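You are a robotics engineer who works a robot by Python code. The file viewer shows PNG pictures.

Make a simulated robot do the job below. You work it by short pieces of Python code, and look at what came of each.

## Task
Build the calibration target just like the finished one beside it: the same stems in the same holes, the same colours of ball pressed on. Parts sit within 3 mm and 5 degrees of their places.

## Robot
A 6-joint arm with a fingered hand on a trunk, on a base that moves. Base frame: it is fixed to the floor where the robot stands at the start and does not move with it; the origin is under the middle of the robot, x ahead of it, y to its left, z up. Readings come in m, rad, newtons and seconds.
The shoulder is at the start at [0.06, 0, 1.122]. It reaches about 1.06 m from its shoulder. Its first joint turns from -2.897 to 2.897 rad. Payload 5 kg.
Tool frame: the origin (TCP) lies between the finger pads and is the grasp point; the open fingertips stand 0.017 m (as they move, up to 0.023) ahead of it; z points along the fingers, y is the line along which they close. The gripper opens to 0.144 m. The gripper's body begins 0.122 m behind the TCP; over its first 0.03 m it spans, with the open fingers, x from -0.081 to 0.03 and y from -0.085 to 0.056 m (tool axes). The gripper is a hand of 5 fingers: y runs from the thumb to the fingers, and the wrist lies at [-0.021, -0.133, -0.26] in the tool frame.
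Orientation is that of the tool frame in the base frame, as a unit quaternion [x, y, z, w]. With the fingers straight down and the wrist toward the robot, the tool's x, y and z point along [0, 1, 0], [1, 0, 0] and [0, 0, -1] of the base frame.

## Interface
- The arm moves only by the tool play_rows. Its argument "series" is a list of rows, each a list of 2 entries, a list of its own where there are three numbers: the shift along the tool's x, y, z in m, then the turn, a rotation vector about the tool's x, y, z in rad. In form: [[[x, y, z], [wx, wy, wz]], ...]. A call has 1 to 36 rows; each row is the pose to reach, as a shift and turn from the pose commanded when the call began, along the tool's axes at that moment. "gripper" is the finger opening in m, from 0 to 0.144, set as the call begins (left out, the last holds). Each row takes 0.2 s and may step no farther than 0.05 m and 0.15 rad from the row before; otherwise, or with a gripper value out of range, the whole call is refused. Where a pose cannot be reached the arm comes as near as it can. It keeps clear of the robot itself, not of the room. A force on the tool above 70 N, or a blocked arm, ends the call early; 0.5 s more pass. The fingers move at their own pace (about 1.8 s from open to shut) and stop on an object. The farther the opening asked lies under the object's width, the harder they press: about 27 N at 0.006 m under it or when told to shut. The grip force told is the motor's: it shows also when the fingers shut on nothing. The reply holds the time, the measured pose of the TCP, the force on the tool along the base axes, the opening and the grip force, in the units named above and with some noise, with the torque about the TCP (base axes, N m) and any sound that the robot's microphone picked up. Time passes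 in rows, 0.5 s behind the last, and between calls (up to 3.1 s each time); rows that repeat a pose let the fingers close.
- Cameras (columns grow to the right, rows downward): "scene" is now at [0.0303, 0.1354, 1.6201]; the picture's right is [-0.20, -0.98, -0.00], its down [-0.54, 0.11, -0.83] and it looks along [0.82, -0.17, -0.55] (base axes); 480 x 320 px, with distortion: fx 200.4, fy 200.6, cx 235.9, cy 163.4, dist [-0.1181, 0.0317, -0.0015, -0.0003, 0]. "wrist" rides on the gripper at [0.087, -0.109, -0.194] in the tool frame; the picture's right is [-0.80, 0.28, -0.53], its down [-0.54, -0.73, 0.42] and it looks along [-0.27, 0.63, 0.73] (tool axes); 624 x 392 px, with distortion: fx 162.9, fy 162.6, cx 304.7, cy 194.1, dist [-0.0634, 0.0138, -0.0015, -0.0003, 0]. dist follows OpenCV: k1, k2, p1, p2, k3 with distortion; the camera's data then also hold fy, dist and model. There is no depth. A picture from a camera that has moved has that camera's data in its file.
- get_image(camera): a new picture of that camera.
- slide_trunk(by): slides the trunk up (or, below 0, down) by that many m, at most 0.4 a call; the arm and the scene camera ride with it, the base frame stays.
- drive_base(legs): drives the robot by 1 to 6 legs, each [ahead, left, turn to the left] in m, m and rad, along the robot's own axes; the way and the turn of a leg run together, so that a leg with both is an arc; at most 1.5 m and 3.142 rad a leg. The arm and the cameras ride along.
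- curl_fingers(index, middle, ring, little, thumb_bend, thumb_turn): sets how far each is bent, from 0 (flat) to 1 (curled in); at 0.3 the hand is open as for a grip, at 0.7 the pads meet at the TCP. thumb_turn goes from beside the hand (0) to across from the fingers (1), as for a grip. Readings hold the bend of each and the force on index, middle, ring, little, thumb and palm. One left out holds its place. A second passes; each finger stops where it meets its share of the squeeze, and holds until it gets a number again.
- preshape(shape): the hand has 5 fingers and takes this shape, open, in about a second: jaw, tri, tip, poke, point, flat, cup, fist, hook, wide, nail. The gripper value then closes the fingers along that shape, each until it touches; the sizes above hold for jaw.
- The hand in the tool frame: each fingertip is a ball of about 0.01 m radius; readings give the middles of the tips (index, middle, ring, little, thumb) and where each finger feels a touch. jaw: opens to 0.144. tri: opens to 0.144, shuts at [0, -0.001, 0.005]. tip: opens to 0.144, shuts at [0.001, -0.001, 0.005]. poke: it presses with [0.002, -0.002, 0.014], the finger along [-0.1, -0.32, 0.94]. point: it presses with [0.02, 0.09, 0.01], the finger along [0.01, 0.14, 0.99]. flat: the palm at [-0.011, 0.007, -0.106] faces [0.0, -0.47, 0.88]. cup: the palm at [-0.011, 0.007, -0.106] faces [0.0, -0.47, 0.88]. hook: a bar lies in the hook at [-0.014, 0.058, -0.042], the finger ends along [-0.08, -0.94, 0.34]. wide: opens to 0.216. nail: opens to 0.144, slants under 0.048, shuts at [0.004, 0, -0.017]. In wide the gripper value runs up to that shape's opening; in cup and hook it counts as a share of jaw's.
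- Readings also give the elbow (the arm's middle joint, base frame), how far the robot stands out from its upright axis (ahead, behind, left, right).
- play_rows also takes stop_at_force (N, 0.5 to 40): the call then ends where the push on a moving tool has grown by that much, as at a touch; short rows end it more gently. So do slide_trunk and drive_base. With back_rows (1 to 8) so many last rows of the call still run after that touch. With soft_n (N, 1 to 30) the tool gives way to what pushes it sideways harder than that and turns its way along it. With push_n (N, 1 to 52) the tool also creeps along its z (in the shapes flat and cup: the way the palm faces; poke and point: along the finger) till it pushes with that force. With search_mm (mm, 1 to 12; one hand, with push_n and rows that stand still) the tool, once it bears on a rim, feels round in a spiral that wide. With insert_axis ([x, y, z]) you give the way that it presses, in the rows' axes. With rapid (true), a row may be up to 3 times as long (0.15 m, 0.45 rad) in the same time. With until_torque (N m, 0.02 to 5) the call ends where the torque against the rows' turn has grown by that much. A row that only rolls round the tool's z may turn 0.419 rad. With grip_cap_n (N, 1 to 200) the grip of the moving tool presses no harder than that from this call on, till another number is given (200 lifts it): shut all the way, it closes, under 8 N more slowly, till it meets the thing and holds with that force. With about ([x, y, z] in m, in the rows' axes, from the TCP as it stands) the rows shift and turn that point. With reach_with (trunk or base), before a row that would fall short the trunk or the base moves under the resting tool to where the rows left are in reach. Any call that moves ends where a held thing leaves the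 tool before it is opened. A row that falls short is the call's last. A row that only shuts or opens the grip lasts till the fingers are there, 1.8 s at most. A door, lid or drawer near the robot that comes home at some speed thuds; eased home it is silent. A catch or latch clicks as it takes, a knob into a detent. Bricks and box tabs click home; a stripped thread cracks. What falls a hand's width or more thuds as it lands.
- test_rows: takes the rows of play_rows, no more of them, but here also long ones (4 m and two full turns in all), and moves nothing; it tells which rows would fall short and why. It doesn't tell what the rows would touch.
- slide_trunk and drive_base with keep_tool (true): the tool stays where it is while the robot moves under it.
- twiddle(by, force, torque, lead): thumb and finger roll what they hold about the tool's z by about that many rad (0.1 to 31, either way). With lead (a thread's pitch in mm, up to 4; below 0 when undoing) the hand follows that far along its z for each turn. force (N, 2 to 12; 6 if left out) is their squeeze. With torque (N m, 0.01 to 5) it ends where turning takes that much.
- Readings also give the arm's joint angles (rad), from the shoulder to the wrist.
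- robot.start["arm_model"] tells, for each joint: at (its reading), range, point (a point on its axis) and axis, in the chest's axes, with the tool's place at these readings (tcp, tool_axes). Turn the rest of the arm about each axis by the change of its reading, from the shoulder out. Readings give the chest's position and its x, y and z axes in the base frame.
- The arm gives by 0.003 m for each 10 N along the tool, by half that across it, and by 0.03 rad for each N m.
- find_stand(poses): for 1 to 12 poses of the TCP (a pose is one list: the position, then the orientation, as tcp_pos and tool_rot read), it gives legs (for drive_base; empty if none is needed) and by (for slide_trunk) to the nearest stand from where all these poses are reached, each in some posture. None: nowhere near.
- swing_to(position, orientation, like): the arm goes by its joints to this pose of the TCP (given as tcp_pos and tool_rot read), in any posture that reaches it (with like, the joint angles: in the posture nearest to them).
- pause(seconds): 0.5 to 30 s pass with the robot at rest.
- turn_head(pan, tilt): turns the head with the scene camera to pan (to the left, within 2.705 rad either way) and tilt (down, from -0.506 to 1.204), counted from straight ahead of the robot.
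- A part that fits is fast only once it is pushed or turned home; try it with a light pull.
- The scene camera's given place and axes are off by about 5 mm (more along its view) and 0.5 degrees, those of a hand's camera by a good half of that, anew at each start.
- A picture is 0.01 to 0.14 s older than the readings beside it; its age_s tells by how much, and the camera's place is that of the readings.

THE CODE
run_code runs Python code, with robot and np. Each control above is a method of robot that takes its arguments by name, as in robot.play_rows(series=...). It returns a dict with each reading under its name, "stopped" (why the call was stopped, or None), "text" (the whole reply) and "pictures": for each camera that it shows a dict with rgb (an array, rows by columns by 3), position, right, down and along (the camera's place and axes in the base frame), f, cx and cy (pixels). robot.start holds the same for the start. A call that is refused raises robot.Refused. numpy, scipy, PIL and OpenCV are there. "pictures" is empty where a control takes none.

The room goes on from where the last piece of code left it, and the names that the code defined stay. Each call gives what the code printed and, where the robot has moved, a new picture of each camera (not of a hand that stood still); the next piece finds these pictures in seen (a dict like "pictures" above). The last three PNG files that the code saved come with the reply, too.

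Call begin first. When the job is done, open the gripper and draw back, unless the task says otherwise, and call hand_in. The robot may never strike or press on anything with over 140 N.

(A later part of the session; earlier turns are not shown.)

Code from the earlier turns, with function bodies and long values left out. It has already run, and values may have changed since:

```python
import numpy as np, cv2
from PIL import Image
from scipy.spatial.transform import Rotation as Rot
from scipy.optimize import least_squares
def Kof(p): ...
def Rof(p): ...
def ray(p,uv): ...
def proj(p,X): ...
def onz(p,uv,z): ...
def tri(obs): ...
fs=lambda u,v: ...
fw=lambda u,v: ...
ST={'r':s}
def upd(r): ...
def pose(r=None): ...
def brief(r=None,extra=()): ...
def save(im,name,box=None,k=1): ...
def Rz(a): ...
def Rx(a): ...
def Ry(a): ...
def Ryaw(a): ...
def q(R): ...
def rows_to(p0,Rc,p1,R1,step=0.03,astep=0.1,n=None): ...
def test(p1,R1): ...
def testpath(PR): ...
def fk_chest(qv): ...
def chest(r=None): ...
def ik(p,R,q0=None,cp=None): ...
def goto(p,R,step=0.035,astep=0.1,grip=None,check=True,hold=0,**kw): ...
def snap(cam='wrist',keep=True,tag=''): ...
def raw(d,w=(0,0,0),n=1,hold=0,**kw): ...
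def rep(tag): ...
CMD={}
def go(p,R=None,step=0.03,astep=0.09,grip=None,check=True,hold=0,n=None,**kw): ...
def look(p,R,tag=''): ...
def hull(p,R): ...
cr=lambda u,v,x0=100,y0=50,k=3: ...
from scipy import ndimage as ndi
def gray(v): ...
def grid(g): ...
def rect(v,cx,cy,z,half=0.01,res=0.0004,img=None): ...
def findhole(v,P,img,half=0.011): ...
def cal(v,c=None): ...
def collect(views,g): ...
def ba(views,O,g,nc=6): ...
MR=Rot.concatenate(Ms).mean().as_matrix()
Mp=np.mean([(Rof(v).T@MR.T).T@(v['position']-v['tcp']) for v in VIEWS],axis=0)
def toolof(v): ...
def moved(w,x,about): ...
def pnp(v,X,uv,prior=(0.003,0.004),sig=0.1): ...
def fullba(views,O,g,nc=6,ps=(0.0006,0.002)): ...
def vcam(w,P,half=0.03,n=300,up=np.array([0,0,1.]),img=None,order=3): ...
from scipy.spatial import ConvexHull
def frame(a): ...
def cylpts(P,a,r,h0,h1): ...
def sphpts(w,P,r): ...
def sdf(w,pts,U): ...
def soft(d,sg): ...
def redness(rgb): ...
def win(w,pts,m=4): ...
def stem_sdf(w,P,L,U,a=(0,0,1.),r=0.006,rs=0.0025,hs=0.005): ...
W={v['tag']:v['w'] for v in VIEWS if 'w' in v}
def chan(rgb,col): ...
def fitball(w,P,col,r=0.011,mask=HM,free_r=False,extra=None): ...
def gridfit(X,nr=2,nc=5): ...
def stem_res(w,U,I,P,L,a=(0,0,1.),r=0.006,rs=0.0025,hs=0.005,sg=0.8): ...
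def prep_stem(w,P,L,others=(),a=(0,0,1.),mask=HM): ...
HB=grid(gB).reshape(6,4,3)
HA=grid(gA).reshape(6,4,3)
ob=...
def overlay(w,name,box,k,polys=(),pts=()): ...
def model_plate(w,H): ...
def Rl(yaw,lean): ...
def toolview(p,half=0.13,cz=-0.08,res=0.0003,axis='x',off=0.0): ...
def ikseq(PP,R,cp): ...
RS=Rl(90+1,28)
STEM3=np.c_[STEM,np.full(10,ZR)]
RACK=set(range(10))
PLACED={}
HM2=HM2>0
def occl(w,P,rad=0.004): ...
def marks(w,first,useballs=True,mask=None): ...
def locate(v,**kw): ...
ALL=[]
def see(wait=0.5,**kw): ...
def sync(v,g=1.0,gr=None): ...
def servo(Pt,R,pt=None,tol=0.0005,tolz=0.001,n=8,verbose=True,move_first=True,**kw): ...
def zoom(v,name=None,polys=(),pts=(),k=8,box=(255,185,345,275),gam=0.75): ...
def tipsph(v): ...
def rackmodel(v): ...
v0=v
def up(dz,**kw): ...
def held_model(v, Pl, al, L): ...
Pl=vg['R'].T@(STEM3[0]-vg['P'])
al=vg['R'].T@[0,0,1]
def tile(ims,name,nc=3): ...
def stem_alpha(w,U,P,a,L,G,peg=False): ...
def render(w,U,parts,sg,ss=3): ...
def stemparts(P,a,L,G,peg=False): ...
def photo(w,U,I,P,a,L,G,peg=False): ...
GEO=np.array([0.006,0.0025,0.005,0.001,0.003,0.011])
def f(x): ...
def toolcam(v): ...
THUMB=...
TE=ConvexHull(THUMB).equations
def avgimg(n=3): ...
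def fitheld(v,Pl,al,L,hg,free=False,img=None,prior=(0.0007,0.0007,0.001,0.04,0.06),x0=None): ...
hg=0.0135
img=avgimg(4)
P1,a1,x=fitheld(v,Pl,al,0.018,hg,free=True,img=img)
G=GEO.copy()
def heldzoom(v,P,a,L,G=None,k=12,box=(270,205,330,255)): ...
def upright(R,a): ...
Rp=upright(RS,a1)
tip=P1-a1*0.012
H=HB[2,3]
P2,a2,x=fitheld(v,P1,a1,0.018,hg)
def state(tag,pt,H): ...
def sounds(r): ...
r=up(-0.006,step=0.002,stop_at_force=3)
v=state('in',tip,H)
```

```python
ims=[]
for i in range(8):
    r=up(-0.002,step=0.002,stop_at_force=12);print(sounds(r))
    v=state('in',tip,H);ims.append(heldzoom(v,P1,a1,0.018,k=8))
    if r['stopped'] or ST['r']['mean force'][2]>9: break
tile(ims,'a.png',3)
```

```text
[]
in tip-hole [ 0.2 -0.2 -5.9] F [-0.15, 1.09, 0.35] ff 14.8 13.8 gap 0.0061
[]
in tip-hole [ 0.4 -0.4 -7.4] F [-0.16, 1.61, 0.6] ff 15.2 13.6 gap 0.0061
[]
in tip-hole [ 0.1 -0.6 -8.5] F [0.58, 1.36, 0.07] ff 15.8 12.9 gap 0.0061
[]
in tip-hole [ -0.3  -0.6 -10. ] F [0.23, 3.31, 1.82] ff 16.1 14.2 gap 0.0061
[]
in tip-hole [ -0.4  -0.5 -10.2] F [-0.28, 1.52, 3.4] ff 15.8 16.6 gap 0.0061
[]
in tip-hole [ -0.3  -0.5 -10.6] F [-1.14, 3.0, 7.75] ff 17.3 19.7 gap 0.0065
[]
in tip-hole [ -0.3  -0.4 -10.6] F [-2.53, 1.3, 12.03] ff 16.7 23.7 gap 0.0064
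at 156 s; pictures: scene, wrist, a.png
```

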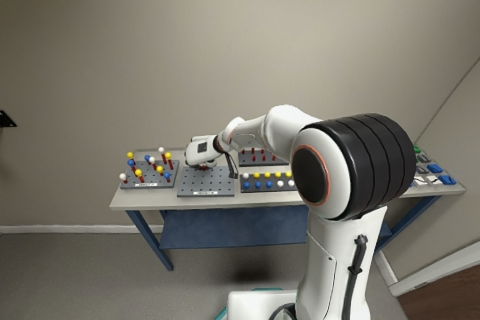

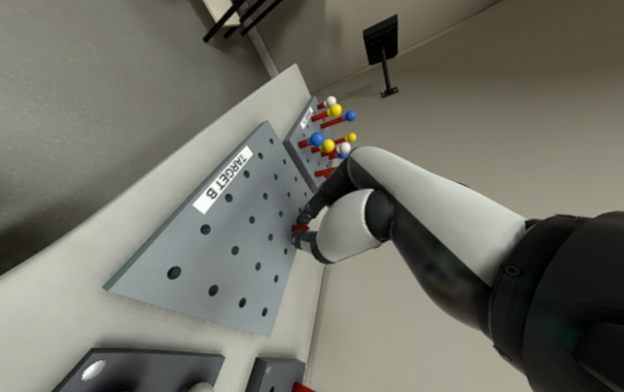

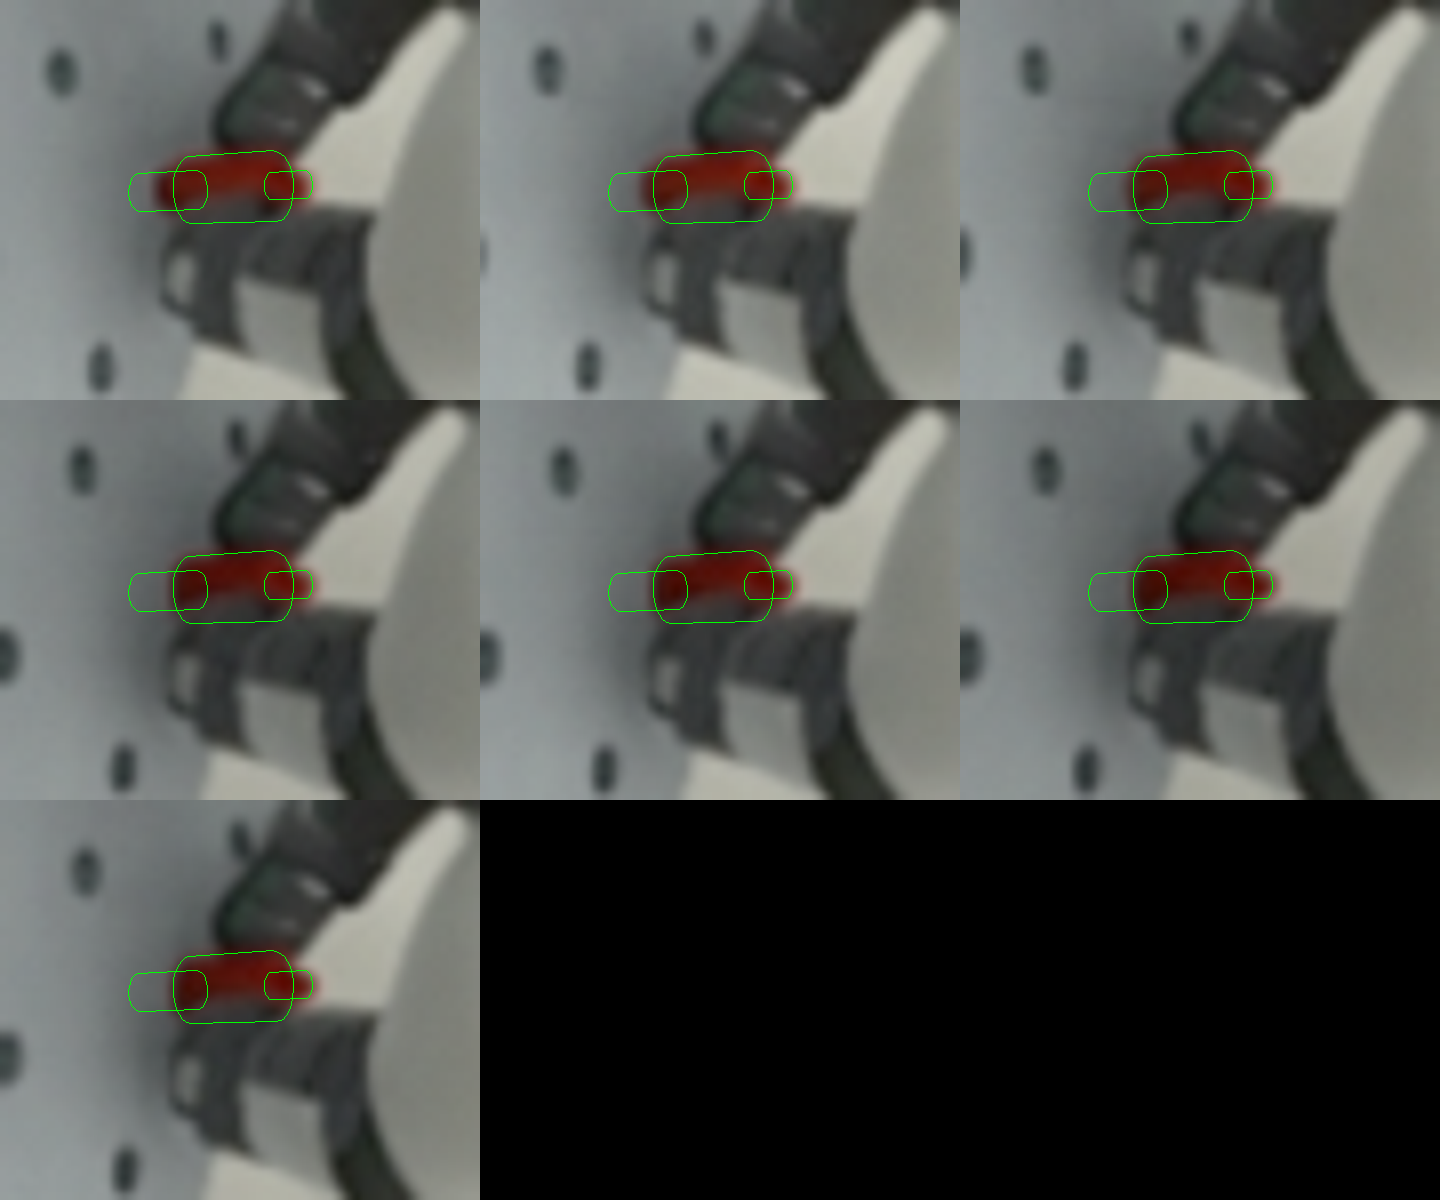

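```python
r=ST['r'];print(r['touch'],r['fingertips'],r['ft_torque'])
for i in (0,4): print('tip centre',(v['P']+v['R']@np.array(r['fingertips'][i])-H)*1000,'touch',(v['P']+v['R']@np.array(r['touch'][i])-H)*1000)
r=up(0.005,step=0.002);v=state('ease',tip,H);print(ST['r']['touch'])
r=up(0.002,step=0.002);v=state('ease',tip,H);print(ST['r']['touch'])
```

```text
[[0.001, 0.0052, 0.0057], None, None, None, [0.0011, -0.0122, 0.0097]] [[0.0013, 0.013, 0.0056], [-0.0113, -0.0026, -0.0832], [-0.0356, -0.0067, -0.0929], [-0.0518, -0.0076, -0.0995], [-0.0009, -0.016, 0.0043]] [-0.11, -0.03, -0.03]
tip centre [-1.0255 12.6905 12.8129] touch [-0.5852  4.902  12.5192]
tip centre [  0.7631 -16.3532  13.7062] touch [  1.5301 -12.2883   8.1845]
ease tip-hole [ 0.7 -0.1 -9.8] F [-1.19, 1.19, 3.55] ff 14.5 17.1 gap 0.0064
[[0.0011, 0.0051, 0.006], None, None, None, [0.001, -0.0099, 0.0071]]
ease tip-hole [ 0.4  0.4 -9.6] F [0.02, -0.43, 0.69] ff 13.7 14.8 gap 0.0062
[[0.0012, 0.0051, 0.0058], None, None, None, [0.0003, -0.0091, 0.0061]]
at 158 s; pictures: scene, wrist
```

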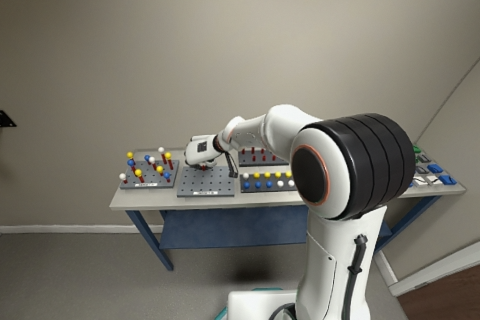

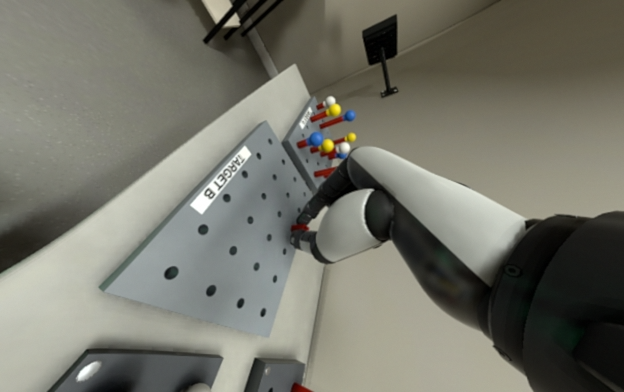

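```python
def fitstem(vs,H,L,free=(0,1,2),others=(),mask=None):
    D=[]
    for v in vs:
        d=prep_stem(v['w'],H,L,others,mask=mask)
        if d is not None: D.append((v['w'],*d))
    def f(x):
        y=np.zeros(5);y[list(free)]=x
        return np.concatenate([photo(w,U,I,H+y[:3],np.array([y[3],y[4],1]),L,GEO) for w,U,I in D])
    o=least_squares(f,np.zeros(len(free)),x_scale=np.array([1e-3]*3+[.03]*2)[list(free)],max_nfev=15,loss='soft_l1',f_scale=10)
    y=np.zeros(5);y[list(free)]=o.x
    return y,np.sqrt((o.fun**2).mean())
r=raw([0,0,0],hold=3,gripper=0.027);print(sounds(r))
va=state('open',tip,H)
up(0.003);vb=see()
for x in (va,vb): y,e=fitstem([x],H,0.018,free=(1,2));print(y*1000,e)
y,e=fitstem([v0],STEM3[0],0.018,free=(1,2));print('in rack',y*1000,e)
tile([zoom(x,None,stemparts(H,(0,0,1),0.018,GEO),box=(270,205,330,255),k=12) for x in (va,vb)],'a.png',2)
```

```text
[]
open tip-hole [ 0.4  0.4 -9.4] F [-0.27, -0.76, 2.39] ff 0.0 1.7 gap 0.0298
[ 0.     -0.1495  1.8846  0.      0.    ] 3.0186595323474155
[ 0.     -0.2822  2.0538  0.      0.    ] 3.212378178028355
in rack [ 0.     -0.6854 -0.0503  0.      0.    ] 3.3464352895033604
at 162 s; pictures: scene, wrist, a.png
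```

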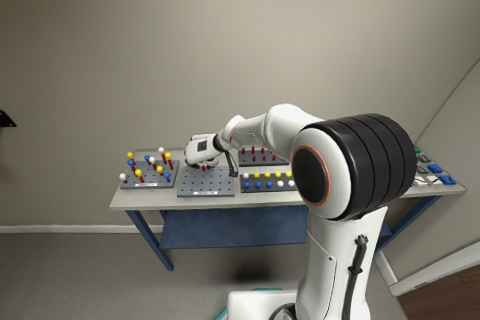

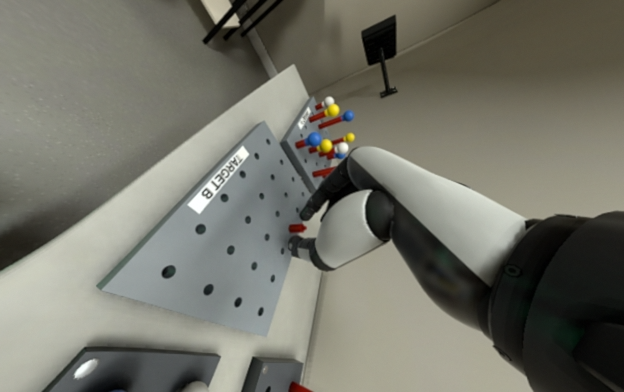

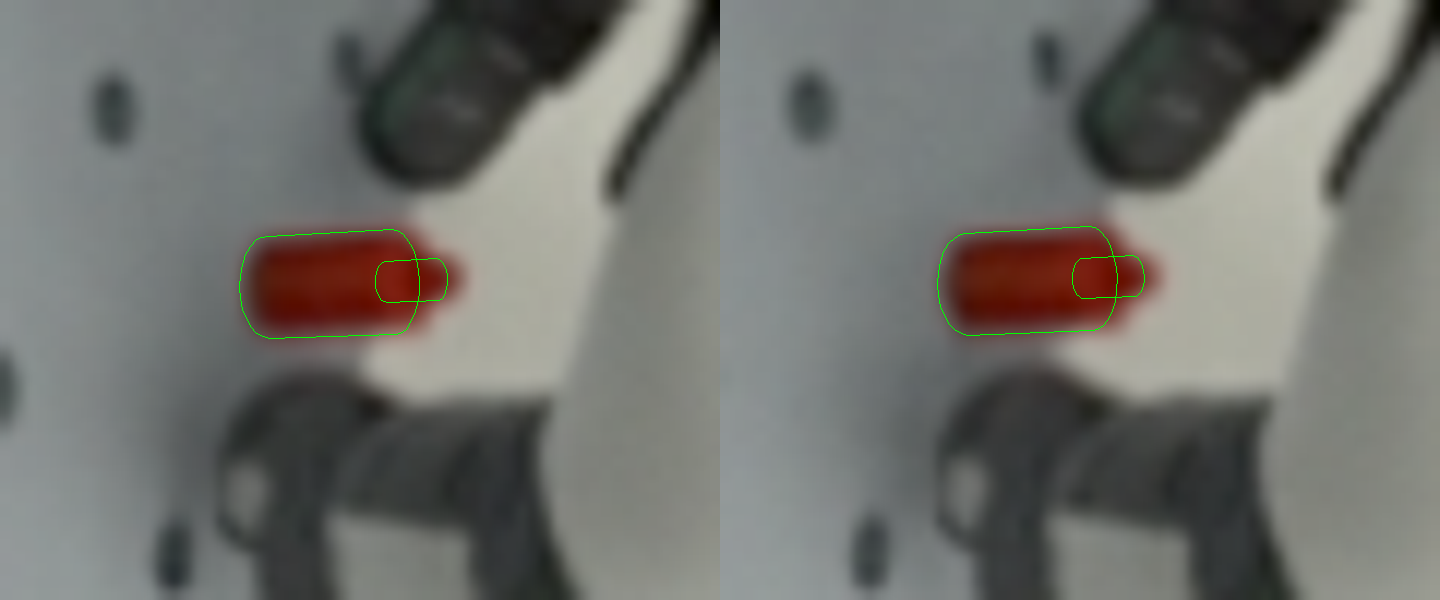

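```python
PINCH=np.array([0,-0.0003,0.005])
v=servo(H+[0,0,0.018],Rp,tolz=0.0006,stop_at_force=4)
r=raw([0,0,0],hold=4,gripper=0.0,grip_cap_n=20);print(sounds(r),r['touch'])
v=state('grip',PINCH,H);ims=[zoom(v,None,stemparts(H,(0,0,1),0.018,GEO),box=(270,205,330,255),k=8)]
for i in range(8):
    r=up(-0.002,step=0.002,stop_at_force=12);print(sounds(r))
    v=state('in',PINCH,H);print('   ',ST['r']['touch'],sounds(ST['r']));ims.append(zoom(v,None,stemparts(H,(0,0,1),0.018,GEO),box=(270,205,330,255),k=8))
    if r['stopped'] or ST['r']['mean force'][2]>17: break
tile(ims,'a.png',3)
```

```text
servo 0 [ 0.4 -0.1  0.8] [-0. -0.  0.] n 26 e 0.62 sd [0.04 0.03 0.07] corr [ 0.3 -0.6 -0.8]
 servo 1 [ 0.2 -0.3 -0.3] [-1. -1.  0.] n 24 e 0.51 sd [0.04 0.03 0.06] corr [-1.2 -0.4 -0.4]
[] [[0.0028, 0.0058, 0.0053], None, None, None, [0.0004, -0.0082, 0.004]]
grip tip-hole [ 0.2 -0.  17.7] F [0.19, 0.66, 0.18] ff 18.4 17.4 gap 0.0109
[]
in tip-hole [ 0.4  0.  17. ] F [0.53, 0.99, 2.63] ff 18.4 17.8 gap 0.0109
    [[0.0023, 0.0047, 0.0046], None, None, None, [0.0001, -0.0078, 0.004]] []
[]
in tip-hole [ 0.5 -0.1 16.8] F [-0.08, 0.98, 6.01] ff 19.4 18.5 gap 0.0109
    [[0.0024, 0.0056, 0.0047], None, None, None, [0.0, -0.0074, 0.0046]] []
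[]
in tip-hole [ 0.1 -0.7 16.5] F [0.11, 1.43, 9.2] ff 18.9 17.4 gap 0.0098
    [[0.0005, 0.0059, 0.0054], None, None, None, [-0.0001, -0.0058, 0.0038]] []
[]
in tip-hole [ 0.1 -0.6 16.3] F [0.24, 0.11, 11.29] ff 18.5 18.2 gap 0.0098
    [[0.0003, 0.0051, 0.0049], None, None, None, [-0.0004, -0.007, 0.0038]] []
[]
in tip-hole [ 0.5 -0.5 16.2] F [-1.78, -0.4, 13.27] ff 19.6 19.1 gap 0.0102
    [[0.0003, 0.0048, 0.0054], None, None, None, [0.0001, -0.0066, 0.004]] []
[]
in tip-hole [ 0.5 -0.7 15.9] F [0.2, 2.04, 16.9] ff 21.1 19.7 gap 0.0109
    [[0.0009, 0.006, 0.005], None, None, None, [-0.0002, -0.0073, 0.0032]] []
[]
in tip-hole [ 1.   1.2 12.4] F [-1.25, 2.75, 15.68] ff 30.6 14.8 gap 0.0086
    [[0.0041, 0.0083, 0.0113], None, None, None, [-0.0007, -0.0067, 0.003]] []
[]
in tip-hole [ 0.8  0.9 12.5] F [-0.58, 2.06, 18.75] ff 37.2 20.8 gap 0.0081
    [[0.0032, 0.0076, 0.0104], None, None, None, [-0.0009, -0.011, 0.0048]] []
at 177 s; pictures: scene, wrist, a.png
```

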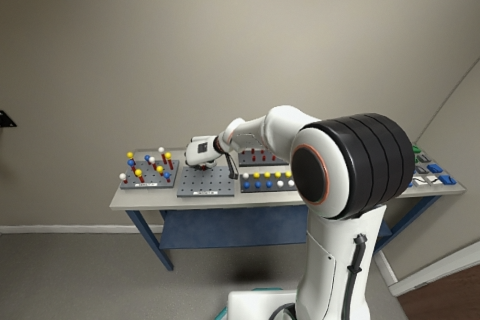

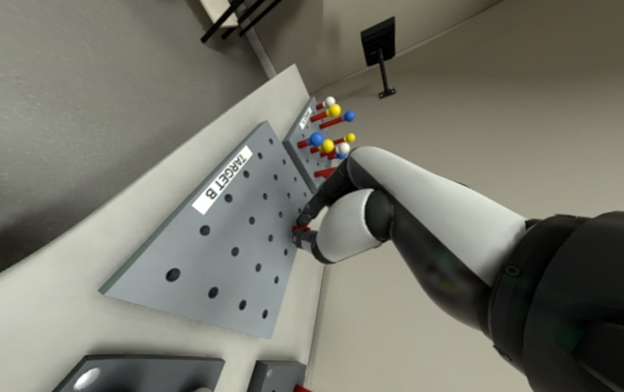

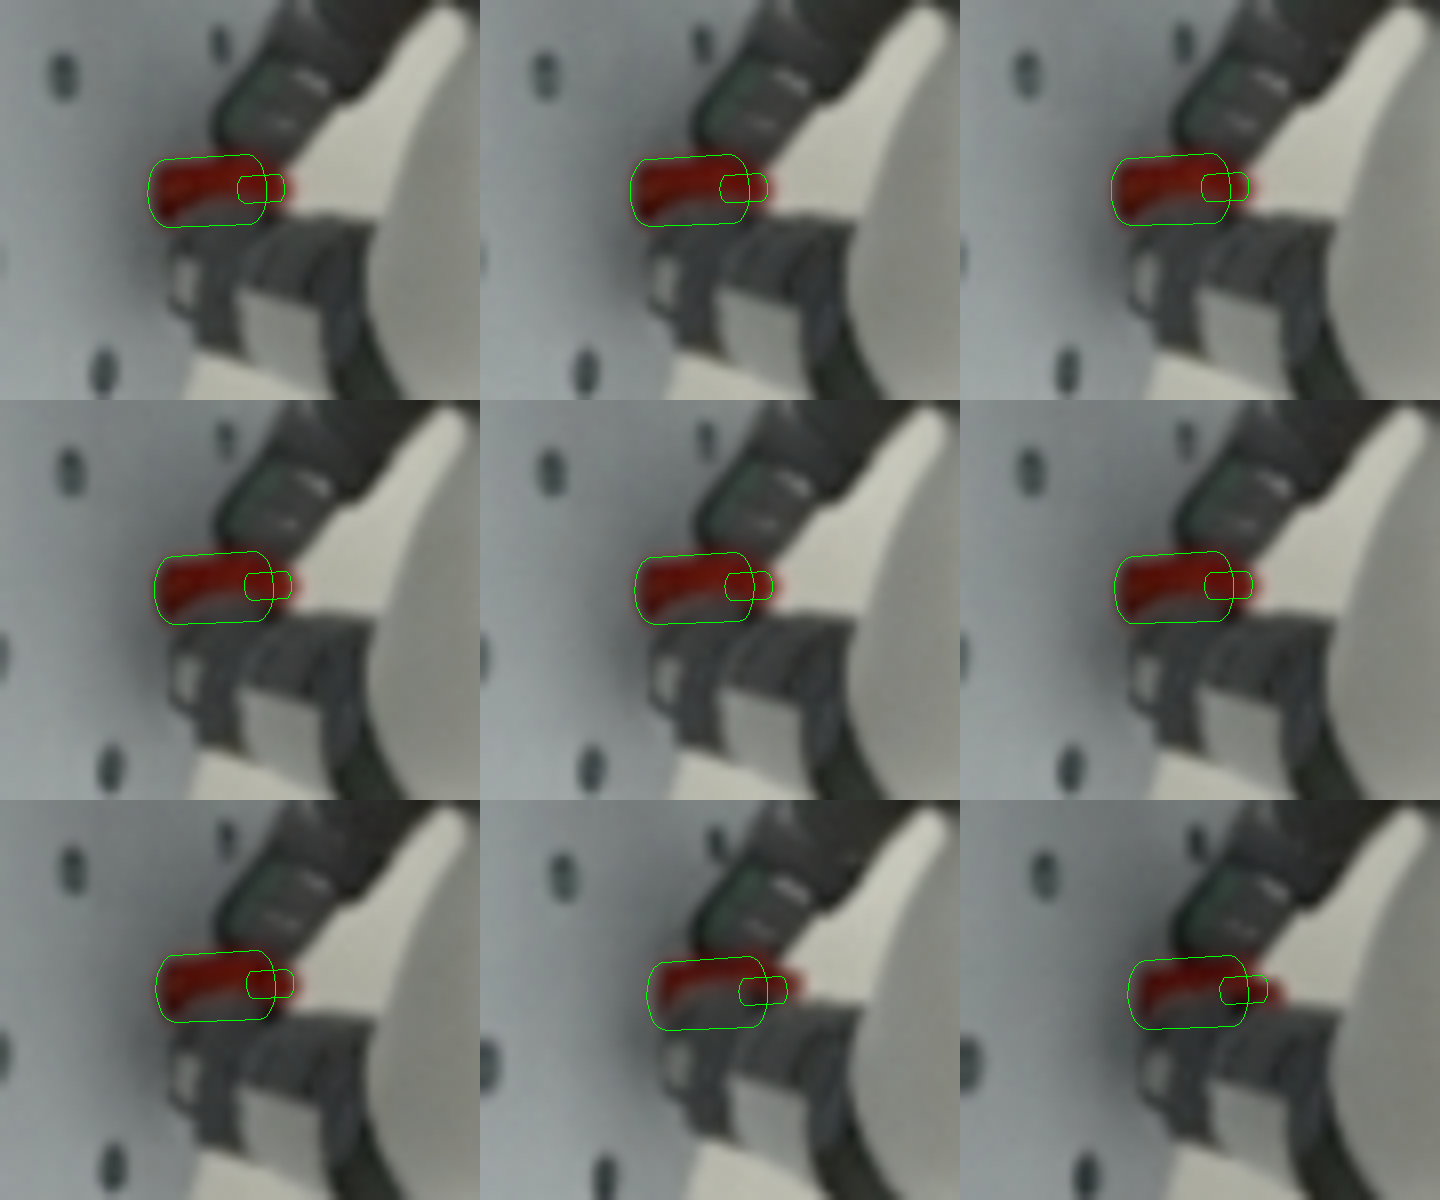

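```python
for i in range(12):
    r=up(0.004 if ST['r']['contact_force'][2]>8 else 0.0015,step=0.002,stop_at_force=12)
    v=state('up',PINCH,H)
    if ST['r']['mean force'][2]<-3 or (v['P']+v['R']@PINCH-H)[2]>0.017: break
print(ST['r']['touch'])
zoom(v,'a.png',stemparts(H,(0,0,1),0.02,GEO),box=(270,205,330,255),k=12);
```

```text
up tip-hole [ 0.7  0.8 12.6] F [1.17, 3.39, 11.22] ff 31.1 20.8 gap 0.008
up tip-hole [ 0.3  0.8 12.8] F [0.47, 3.78, 4.15] ff 22.6 17.4 gap 0.0075
up tip-hole [ 0.2  0.8 12.8] F [1.02, 3.81, 2.67] ff 21.3 16.9 gap 0.0075
up tip-hole [-0.   0.8 12.9] F [0.94, 3.61, 0.5] ff 20.8 16.0 gap 0.0076
up tip-hole [-0.3  0.8 13. ] F [0.47, 3.34, 0.33] ff 19.3 15.8 gap 0.0075
up tip-hole [ 0.1  0.7 14.4] F [0.19, 3.48, 0.45] ff 19.3 15.7 gap 0.0075
up tip-hole [-0.4  0.9 16.4] F [0.25, 4.21, -0.03] ff 19.2 15.0 gap 0.0079
up tip-hole [-0.8  0.8 17.8] F [0.89, 4.28, -0.03] ff 19.1 15.0 gap 0.0079
[[0.0015, 0.0043, 0.0043], None, None, None, [-0.0015, -0.0088, 0.003]]
at 186 s; pictures: scene, wrist, a.png
```

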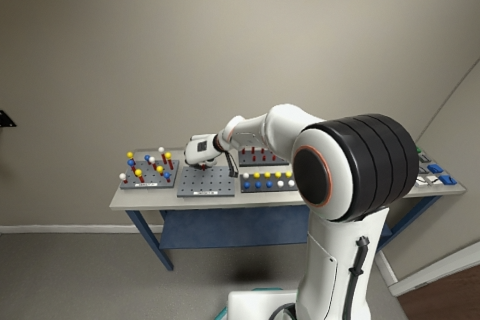

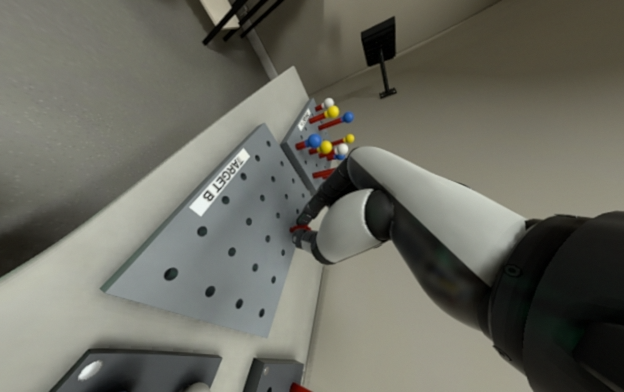

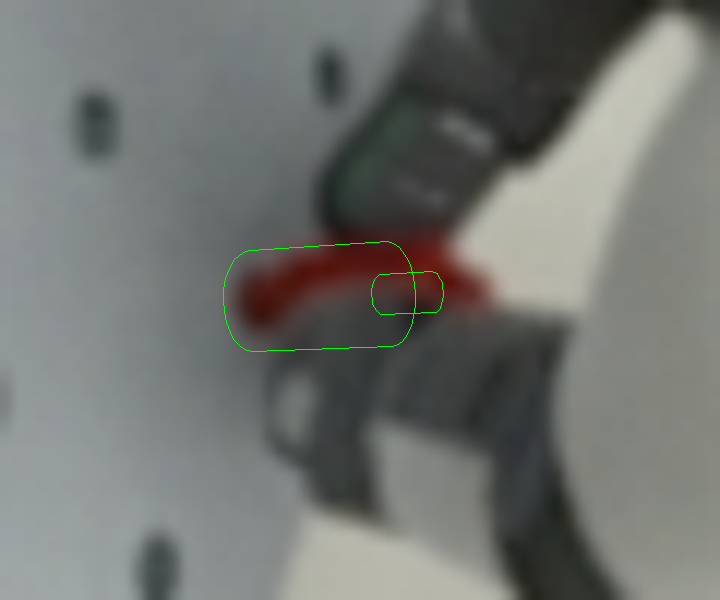

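```python
go(CMD['p']+[0,-0.001,-0.004],check=False,step=0.002,stop_at_force=4);state('down',PINCH,H)
r=raw([0,0,0],hold=3,gripper=0.027);state('open',PINCH,H)
up(0.04,step=0.01);PLACED[(2,3)]=0.02;RACK.discard(0)
VS=[]
for p,R in [([0.76,0.10,0.96],Rl(90,28)),([0.80,0.16,0.975],Rl(80,40)),([0.80,0.05,0.91],Rl(75,42)),([0.80,-0.05,0.90],Rl(75,42))]:
    print(hull(np.array(p),R))
go([0.76,0.02,0.96],Rl(90,28));VS.append(see())
go([0.79,0.10,0.97],Rl(85,35));VS.append(see())
go([0.79,0.04,0.93],Rl(80,42));VS.append(see())
go([0.81,-0.04,0.90],Rl(80,42));VS.append(see())
print([ (x['n'],x['e'].round(2)) for x in VS])
def tl(x,P,half=0.03): return Image.fromarray((255*(vcam(x['w'],P,half,450)/255.)**0.7).astype(np.uint8))
tile([tl(VS[2],H+[0,0,0.015]),tl(VS[3],H+[0,0,0.015]),tl(VS[3],STEM3[1]+[0,0.01,0.013]),tl(VS[1],HA[5,0]+[0,0,0.015]),tl(VS[2],HA[5,0]+[0,0,0.015]),tl(VS[1],HA[4,1]+[0,0,0.015])],'a.png',3)
```

```text
down tip-hole [ 0.2  0.6 16. ] F [-0.38, 5.98, 1.49] ff 20.8 14.9 gap 0.008
open tip-hole [-0.4  1.3 15.8] F [-0.11, 0.3, -0.07] ff 0.0 0.0 gap 0.0282
minz 0.942 maxx 0.804
minz 0.958 maxx 0.833
minz 0.893 maxx 0.834
minz 0.883 maxx 0.834
[(29, np.float64(0.48)), (25, np.float64(0.64)), (25, np.float64(0.43)), (27, np.float64(0.53))]
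at 198 s; pictures: scene, wrist, a.png
```

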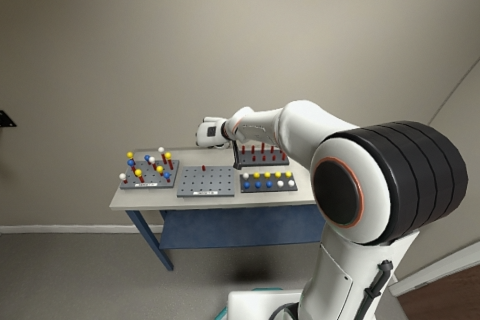

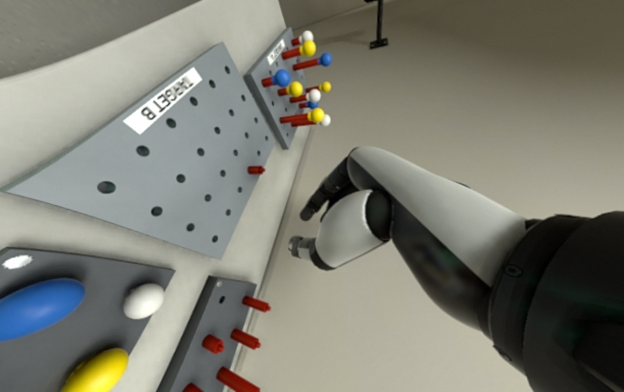

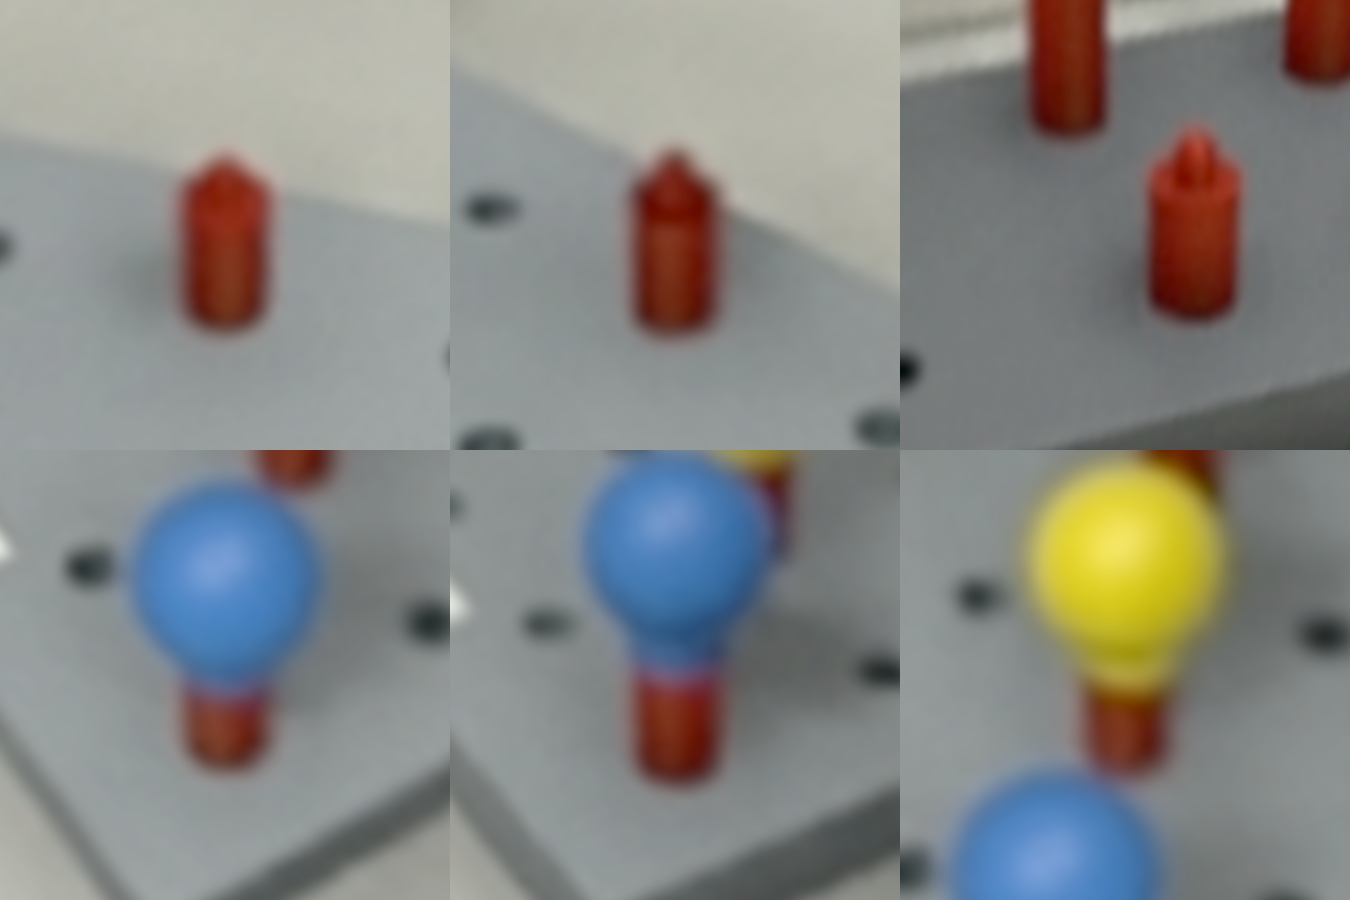

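```python
def footz(w,H):
    d=H-w['position'];d[2]=0;d/=np.linalg.norm(d);s_=np.cross(d,[0,0,1.]);zs=np.arange(-0.008,0.0081,0.0002);pr=0
    g=w['rgb'][...,1].astype(float)
    for a in (-0.3,0,0.3):
        uv=proj(w,H+0.006*(-d*np.cos(a)+s_*np.sin(a))+zs[:,None]*[0,0,1.]);pr=pr+ndi.map_coordinates(g,[uv[:,1],uv[:,0]],order=3)
    mid=(pr[:8].mean()+pr[-15:].mean())/2;i=np.argmax(pr<mid);return round(1000*np.interp(mid,pr[i-1:i+1][::-1],zs[i-1:i+1][::-1]),1)
print('B',[footz(x['w'],H) for x in VS])
for k in [(5,0),(5,2),(2,0)]: print('A',k,[footz(x,HA[k]) for x in [y['w'] for y in VS]+[W['b3'],W['b6'],W['c9']]])
print('rack (rel 0.8203)',[[footz(x['w'],STEM3[j]) for j in (1,2,5,6)] for x in (VS[3],ALL[1],v0)])
ob=[]
for x in ALL:
    if x is v0: pass
    w=x['w']
    if np.linalg.norm(x['P']-STEM3[0])>0.09 and 5<proj(w,STEM3[0])[0,1]<385 and x['P'][1]>-0.12:
        uv=findhole(w,np.r_[STEM3[0][:2],0.819],gray(w),0.006)
        if uv is not None: ob.append((w,uv))
print(len(ob),tri(ob)[0],np.round(tri(ob)[1],2),STEM3[0])
print(fitstem(VS[1:],H+[0,0,0.002],0.018,free=(0,1,2,3,4)))
```

```text
B [np.float64(-0.1), np.float64(-0.3), np.float64(-0.2), np.float64(0.1)]
A (5, 0) [np.float64(0.3), np.float64(0.0), np.float64(0.1), np.float64(0.0), np.float64(-0.1), np.float64(0.4), np.float64(0.1)]
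A (5, 2) [np.float64(0.3), np.float64(0.2), np.float64(0.3), np.float64(0.2), np.float64(0.1), np.float64(0.3), np.float64(0.3)]
A (2, 0) [np.float64(0.7), np.float64(0.2), np.float64(-0.1), np.float64(-0.0), np.float64(0.2), np.float64(1.0), np.float64(0.4)]
Traceback (most recent call last):
  File "code42", line 10, in <module>
    print('rack (rel 0.8203)',[[footz(x['w'],STEM3[j]) for j in (1,2,5,6)] for x in (VS[3],ALL[1],v0)])
                                ~~~~~^^^^^^^^^^^^^^^^^
  File "code42", line 7, in footz
    mid=(pr[:8].mean()+pr[-15:].mean())/2;i=np.argmax(pr<mid);return round(1000*np.interp(mid,pr[i-1:i+1][::-1],zs[i-1:i+1][::-1]),1)
                                                                                ~~~~~~~~~^^^^^^^^^^^^^^^^^^^^^^^^^^^^^^^^^^^^^^^^^
ValueError: array of sample points is empty
at 198 s; pictures: none, as the robot has not moved
```

```python
ob=[]
for x in ALL:
    w=x['w']
    if np.linalg.norm(x['P']-STEM3[0])>0.07 and 5<proj(w,STEM3[0])[0,1]<385 and x['P'][1]>-0.12:
        uv=findhole(w,np.r_[STEM3[0][:2],0.819],gray(w),0.006)
        if uv is not None: ob.append((w,uv))
if len(ob)>1: print(len(ob),tri(ob)[0],np.round(tri(ob)[1],2),STEM3[0])
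ZR=0.8182;STEM3[:,2]=ZR;SLEN=[0.02]*4+[0.04]*3+[0.06]*3;LEN=[0.02,0.04,0.06];GEO[5]=0.010;GEO[2]=0.006
print(fitstem(VS[1:],H,0.02,free=(0,1,2,3,4)))
for j in (1,2,5,6): print(j,fitstem([VS[3],ALL[1],v0],STEM3[j],SLEN[j],mask=HM2)[0]*1000)
def heldzoom(v,P,a,L,G=None,k=12,box=(270,205,330,255)):
    u=dict(v);u['w']=toolcam(v);return zoom(u,None,stemparts(P,a,L,GEO if G is None else G,True),box=box,k=k)
RS3=Rx(2.5)@RS
print('pinch line (thumb->index) in base',RS3@[0,1,0], Rp@[0,1,0])
```

```text
4 [ 0.8103 -0.1532  0.8182] [0.04 0.05 0.04 0.08] [ 0.81   -0.1531  0.8203]
(array([ 0.0004,  0.0002, -0.0001, -0.0368, -0.0237]), np.float64(4.5312031313757375))
1 [ 0.3644 -0.1699  0.3285  0.      0.    ]
2 [-2.5347 -0.5332  2.691   0.      0.    ]
5 [11.2648 -1.8858 -4.8879  0.      0.    ]
6 [ 0.7386 -0.3431  0.433   0.      0.    ]
pinch line (thumb->index) in base [-0.0175  0.9989  0.0436] [-0.0176  0.9987  0.0473]
at 198 s; pictures: none, as the robot has not moved
```

```python
HELD={}
def transit(p,R,zs,grip=None):
    """up to zs (TCP height), across, staying there"""
    if CMD['p'][2]<zs-0.002: go(np.r_[CMD['p'][:2],zs],step=0.02)
    go(np.r_[p[:2],max(zs,p[2])],R,grip=grip)
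def pick_stem(j,R,hg,zs=0.915,op=0.027):
    S=STEM3[j];L=SLEN[j];G=S+[0,0,hg]
    hov=S+[0,0,L+0.028]
    transit(hov-R@PINCH,R,zs,grip=op)
    v=servo(hov,R,tol=0.0012,tolz=0.003,step=0.015)
    v=servo(G,R,stop_at_force=4,step=0.01,tol=0.0006,tolz=0.0007,n=10)
    e=v['P']+v['R']@PINCH-G
    assert np.linalg.norm(e)<0.0016 and not ST['r']['stopped'] and np.linalg.norm(ST['r']['mean force'])<2,(e,ST['r']['mean force'])
    y,_=fitstem([v],S,L,free=(1,));print(' stem y offset in rack',(y[1]*1000).round(1))
    r=raw([0,0,0],hold=4,gripper=0.0,grip_cap_n=15);vg=see();print(' grip',r['finger_gap'],r['finger forces'],r.get('touch'),ST['r']['mean force'])
    assert 0.004<r['finger_gap']<0.014
    Pl=vg['R'].T@(S-vg['P']);al=vg['R'].T@[0,0,1]
    r=up(0.03,step=0.005,stop_at_force=10);assert not r['stopped']
    RACK.discard(j);v2=see()
    P,a,x=fitheld(v2,Pl,al,L,hg,img=avgimg(3))
    HELD.update(P=P,a=a,L=L,hg=hg,R=R,Pl=Pl,al=al)
    tile([zoom(v,None,stemparts(S,(0,0,1),L,GEO),box=(250,200,330,260),k=8),heldzoom(v2,P,a,L,box=(250,200,330,260),k=8),zoom(v2,None,box=(250,200,330,260),k=8)],'a.png',3)
pick_stem(1,RS3,0.0165)
```

```text
servo 0 [ 2.4 -0.6 -0.1] [2. 2. 1.] n 26 e 0.39 sd [0.09 0.08 0.18] corr [ 0.1 -0.1 -0.2]
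 servo 1 [-0.1 -0.1 -0.3] [3. 2. 1.] n 26 e 0.47 sd [0.09 0.08 0.18] corr [-0.8 -0.4  0.9]
 servo 0 [-0.3  0.9 -0.1] [2. 3. 1.] n 24 e 0.59 sd [0.07 0.08 0.16] corr [-1.1 -0.5  0.1]
 servo 1 [-0.3  0.3 -0.1] [2. 2. 1.] n 22 e 0.37 sd [0.06 0.08 0.16] corr [ 0.8 -0.3  0. ]
 stem y offset in rack -0.1
 grip 0.0113 [12.0, 0.1, 0.0, 0.0, 12.2, 0.0] [[-0.0003, 0.0069, 0.0047], None, None, None, [0.0003, -0.0054, 0.0056]] [0.18, -0.23, 0.34]
  held: shift [-0.92  2.38  4.04] tilt deg [ 9.6 11.7] thumb [-1.] rms 8.9 sd [0.99 0.76 0.83] [3.2 2.5]
at 211 s; pictures: scene, wrist, a.png
```

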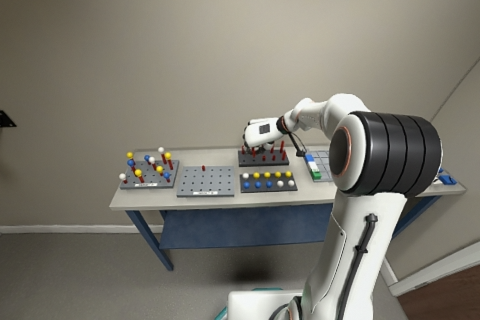

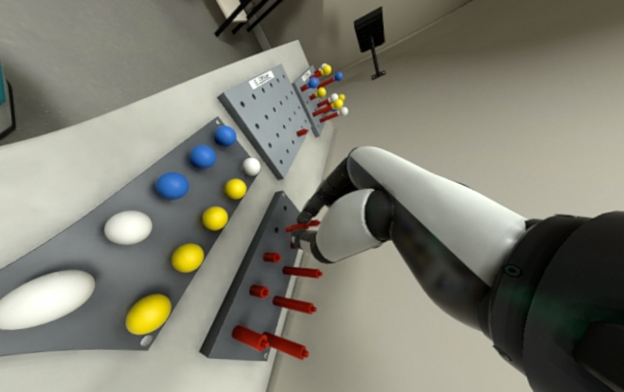

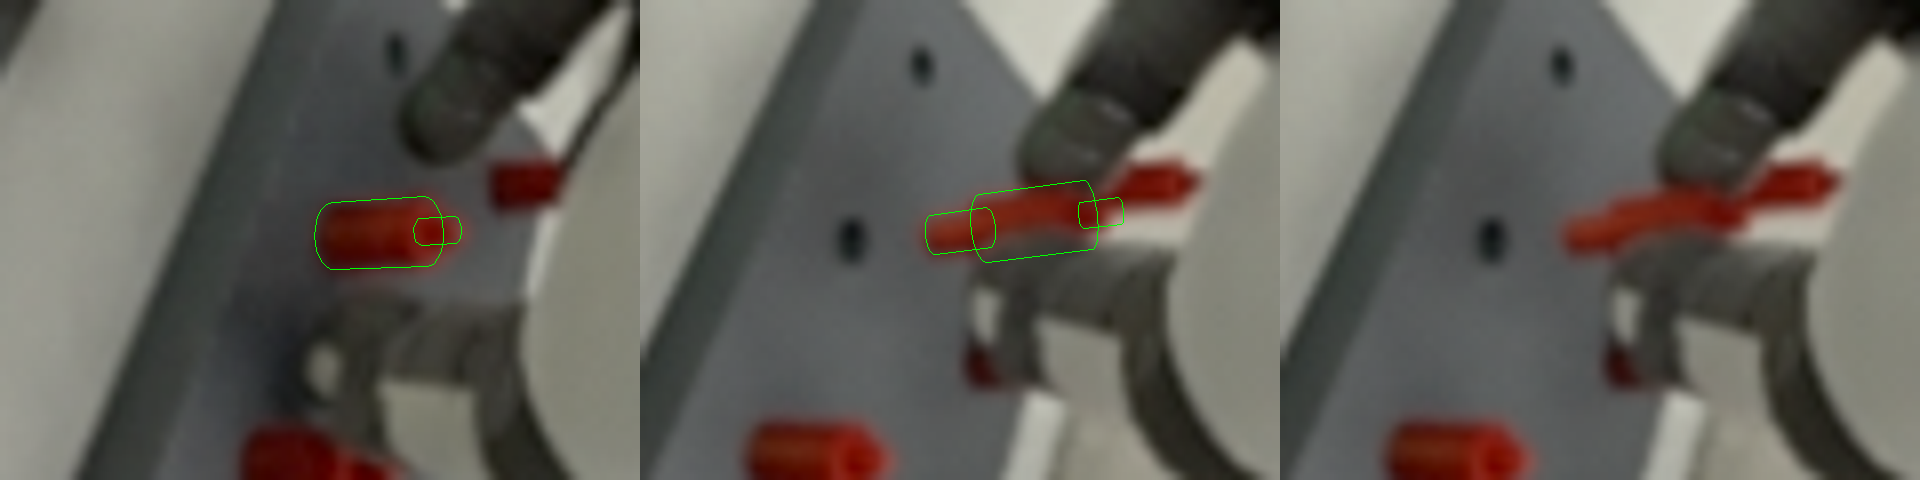

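```python
def measure_held(**kw):
    h=HELD;R=h['R']
    z=0.8182+0.05+h['hg']+0.012
    if CMD['p'][2]<z: go(np.r_[CMD['p'][:2],z])
    go([0.775,-0.115,max(z,CMD['p'][2])],R);v=see()
    P,a,x=fitheld(v,h['Pl'],h['al'],h['L'],h['hg'],img=avgimg(3),**kw);h.update(P=P,a=a)
    tile([heldzoom(v,P,a,h['L'],box=(250,200,330,260),k=10),zoom(v,None,box=(250,200,330,260),k=10)],'b.png',2);print(ST['r']['finger_gap'],ST['r']['finger forces'],ST['r']['touch'])
measure_held()
```

```text
held: shift [-0.36  1.61  1.5 ] tilt deg [1.9 4. ] thumb [-1.25] rms 4.3 sd [0.68 0.55 0.61] [1.5 1.3]
0.0114 [13.0, 0.0, 0.0, 0.1, 12.8, 0.0] [[0.0003, 0.0068, 0.0056], None, None, None, [0.0003, -0.0062, 0.0056]]
at 213 s; pictures: scene, wrist, b.png
```

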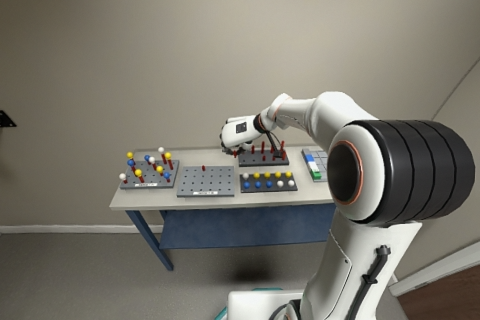

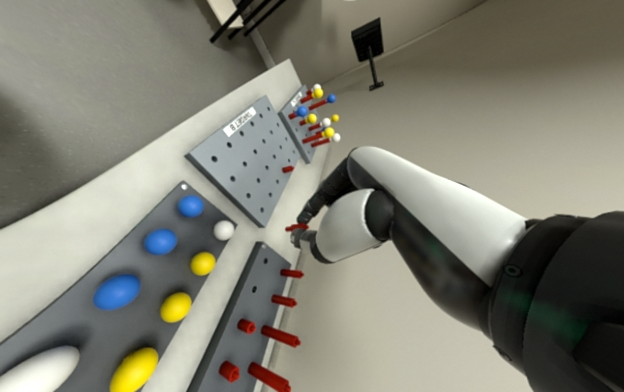

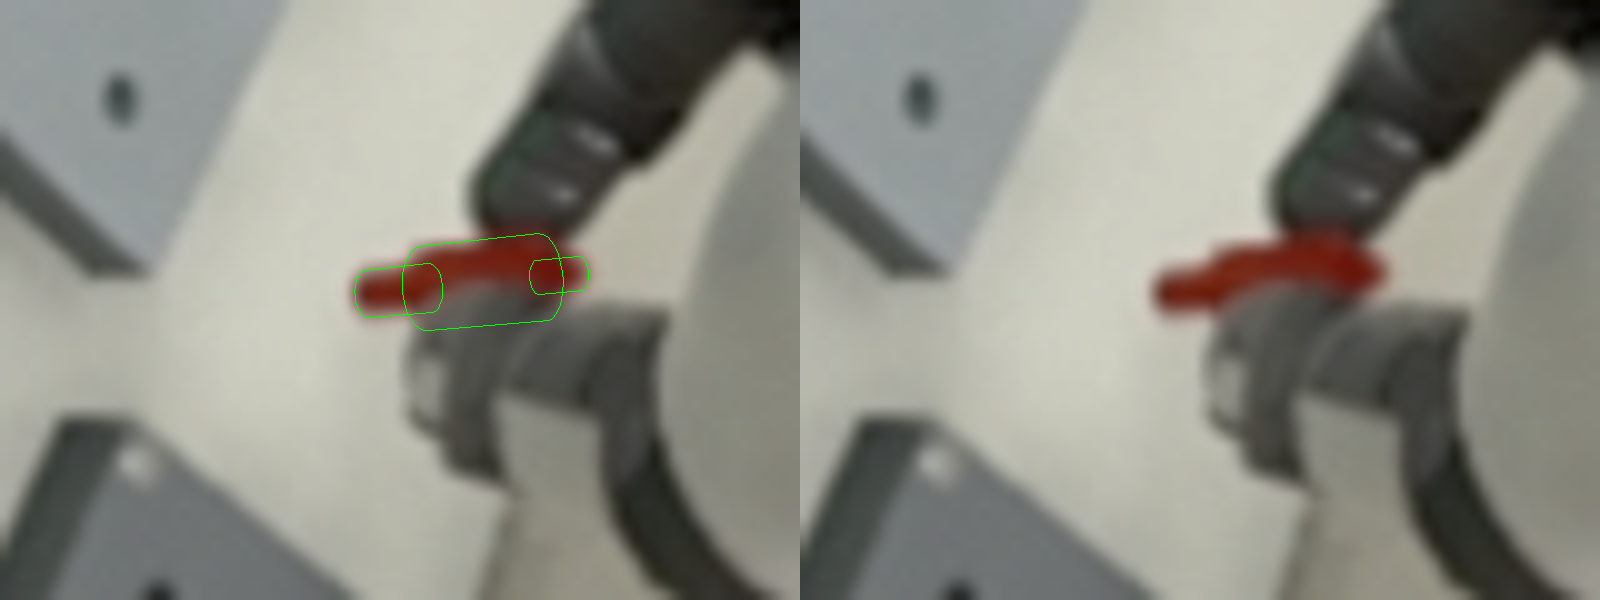

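```python
def down_check(dz,pt,H,f=3,tag='in'):
    r=up(dz,step=0.002,stop_at_force=f);s_=sounds(r)
    if s_: print(s_)
    v=state(tag,pt,H);return v,v['P']+v['R']@pt-H,np.array(ST['r']['mean force'])
def place_stem(k,zs=None,R=None,off=(0,0,0)):
    h=HELD;H=HB[k];L=h['L'];Rp=upright(h['R'] if R is None else R,h['a']);tip=h['P']-h['a']*0.010;h['Rp']=Rp;h['tip']=tip
    top=max(list(PLACED.values())+[0])+0.006
    zs=(H+[0,0,top+0.012]-Rp@tip)[2] if zs is None else zs
    transit(H-Rp@tip,Rp,zs)
    v=servo(H+[0,0,0.012],Rp,pt=tip,step=0.012,tol=0.001,tolz=0.002,stop_at_force=4)
    for att in range(4):
        v=servo(H+[0,0,0.003]+off,Rp,pt=tip,tol=0.0005,tolz=0.0008,n=10,stop_at_force=4)
        e=v['P']+v['R']@tip-H
        v,e,F=down_check(-e[2]-0.004,tip,H)
        if e[2]<-0.0022 and F[2]<2: break
        print('  not in; lifting');zoom(v,'c.png',box=(250,200,330,260),k=10);up(0.008,step=0.003);v=see();sync(v,0.7,0.2);return False
    for i in range(8):
        v,e,F=down_check(-max(0.0015,min(0.004,e[2]+0.010)),tip,H,f=6)
        if F[2]>3.0: break
    return release_stem(k,v)
def release_stem(k,v):
    h=HELD;H=HB[k];L=h['L'];tip=h['tip']
    e=v['P']+v['R']@tip-H
    if e[2]>-0.007: print('shallow');return False
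    if ST['r']['mean force'][2]>2: up(0.0004*ST['r']['mean force'][2]+0.001,step=0.002)
    r=raw([0,0,0],hold=3,gripper=0.027);PLACED[k]=L
    up(0.004,step=0.002);va=see()
    up(L-h['hg']+0.025,step=0.01);vb=see()
    y,e=fitstem([va,vb],H,L,free=(1,2,4),mask=None);print(' placed',k,'dy,dz mm',(y[1:3]*1000).round(1),'tilt',np.degrees(y[4]).round(1),'rms',e.round(1),'foot',footz(vb['w'],H))
    tile([zoom(x,None,stemparts(H,(0,0,1),L,GEO),box=(245,200,325,260),k=8) for x in (v,va,vb)],'a.png',3)
    return True
place_stem((4,1))
```

```text
servo 0 [ 0.1 -0.2 -1.3] [ 1. -5.  3.] n 15 e 1.02 sd [0.12 0.08 0.11] corr [-1.2  0.  -0.4]
 servo 0 [-1.1 -0.8 -0.8] [ 1. -4.  2.] n 14 e 0.9 sd [0.12 0.08 0.11] corr [-1.4  0.  -0.3]
 servo 4 [ 0.1  0.  -0.3] [-1.  5.  1.] n 15 e 0.74 sd [0.11 0.08 0.1 ] corr [-0.7  0.9 -0.7]
in tip-hole [-0.4 -0.  -2.5] F [-0.15, -0.07, 0.31] ff 12.8 12.8 gap 0.0114
in tip-hole [ 0.1 -0.8 -6.5] F [0.09, -0.05, 0.01] ff 12.9 12.7 gap 0.0114
in tip-hole [-0.3 -0.7 -9.8] F [-0.59, 0.25, 1.41] ff 13.7 15.6 gap 0.0112
in tip-hole [ -0.4  -1.  -10.4] F [-1.96, 0.38, 5.6] ff 13.6 18.4 gap 0.0114
 placed (4, 1) dy,dz mm [ 0.4 -0.3] tilt -0.4 rms 2.8 foot 0.3
at 234 s; pictures: scene, wrist, a.png
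```

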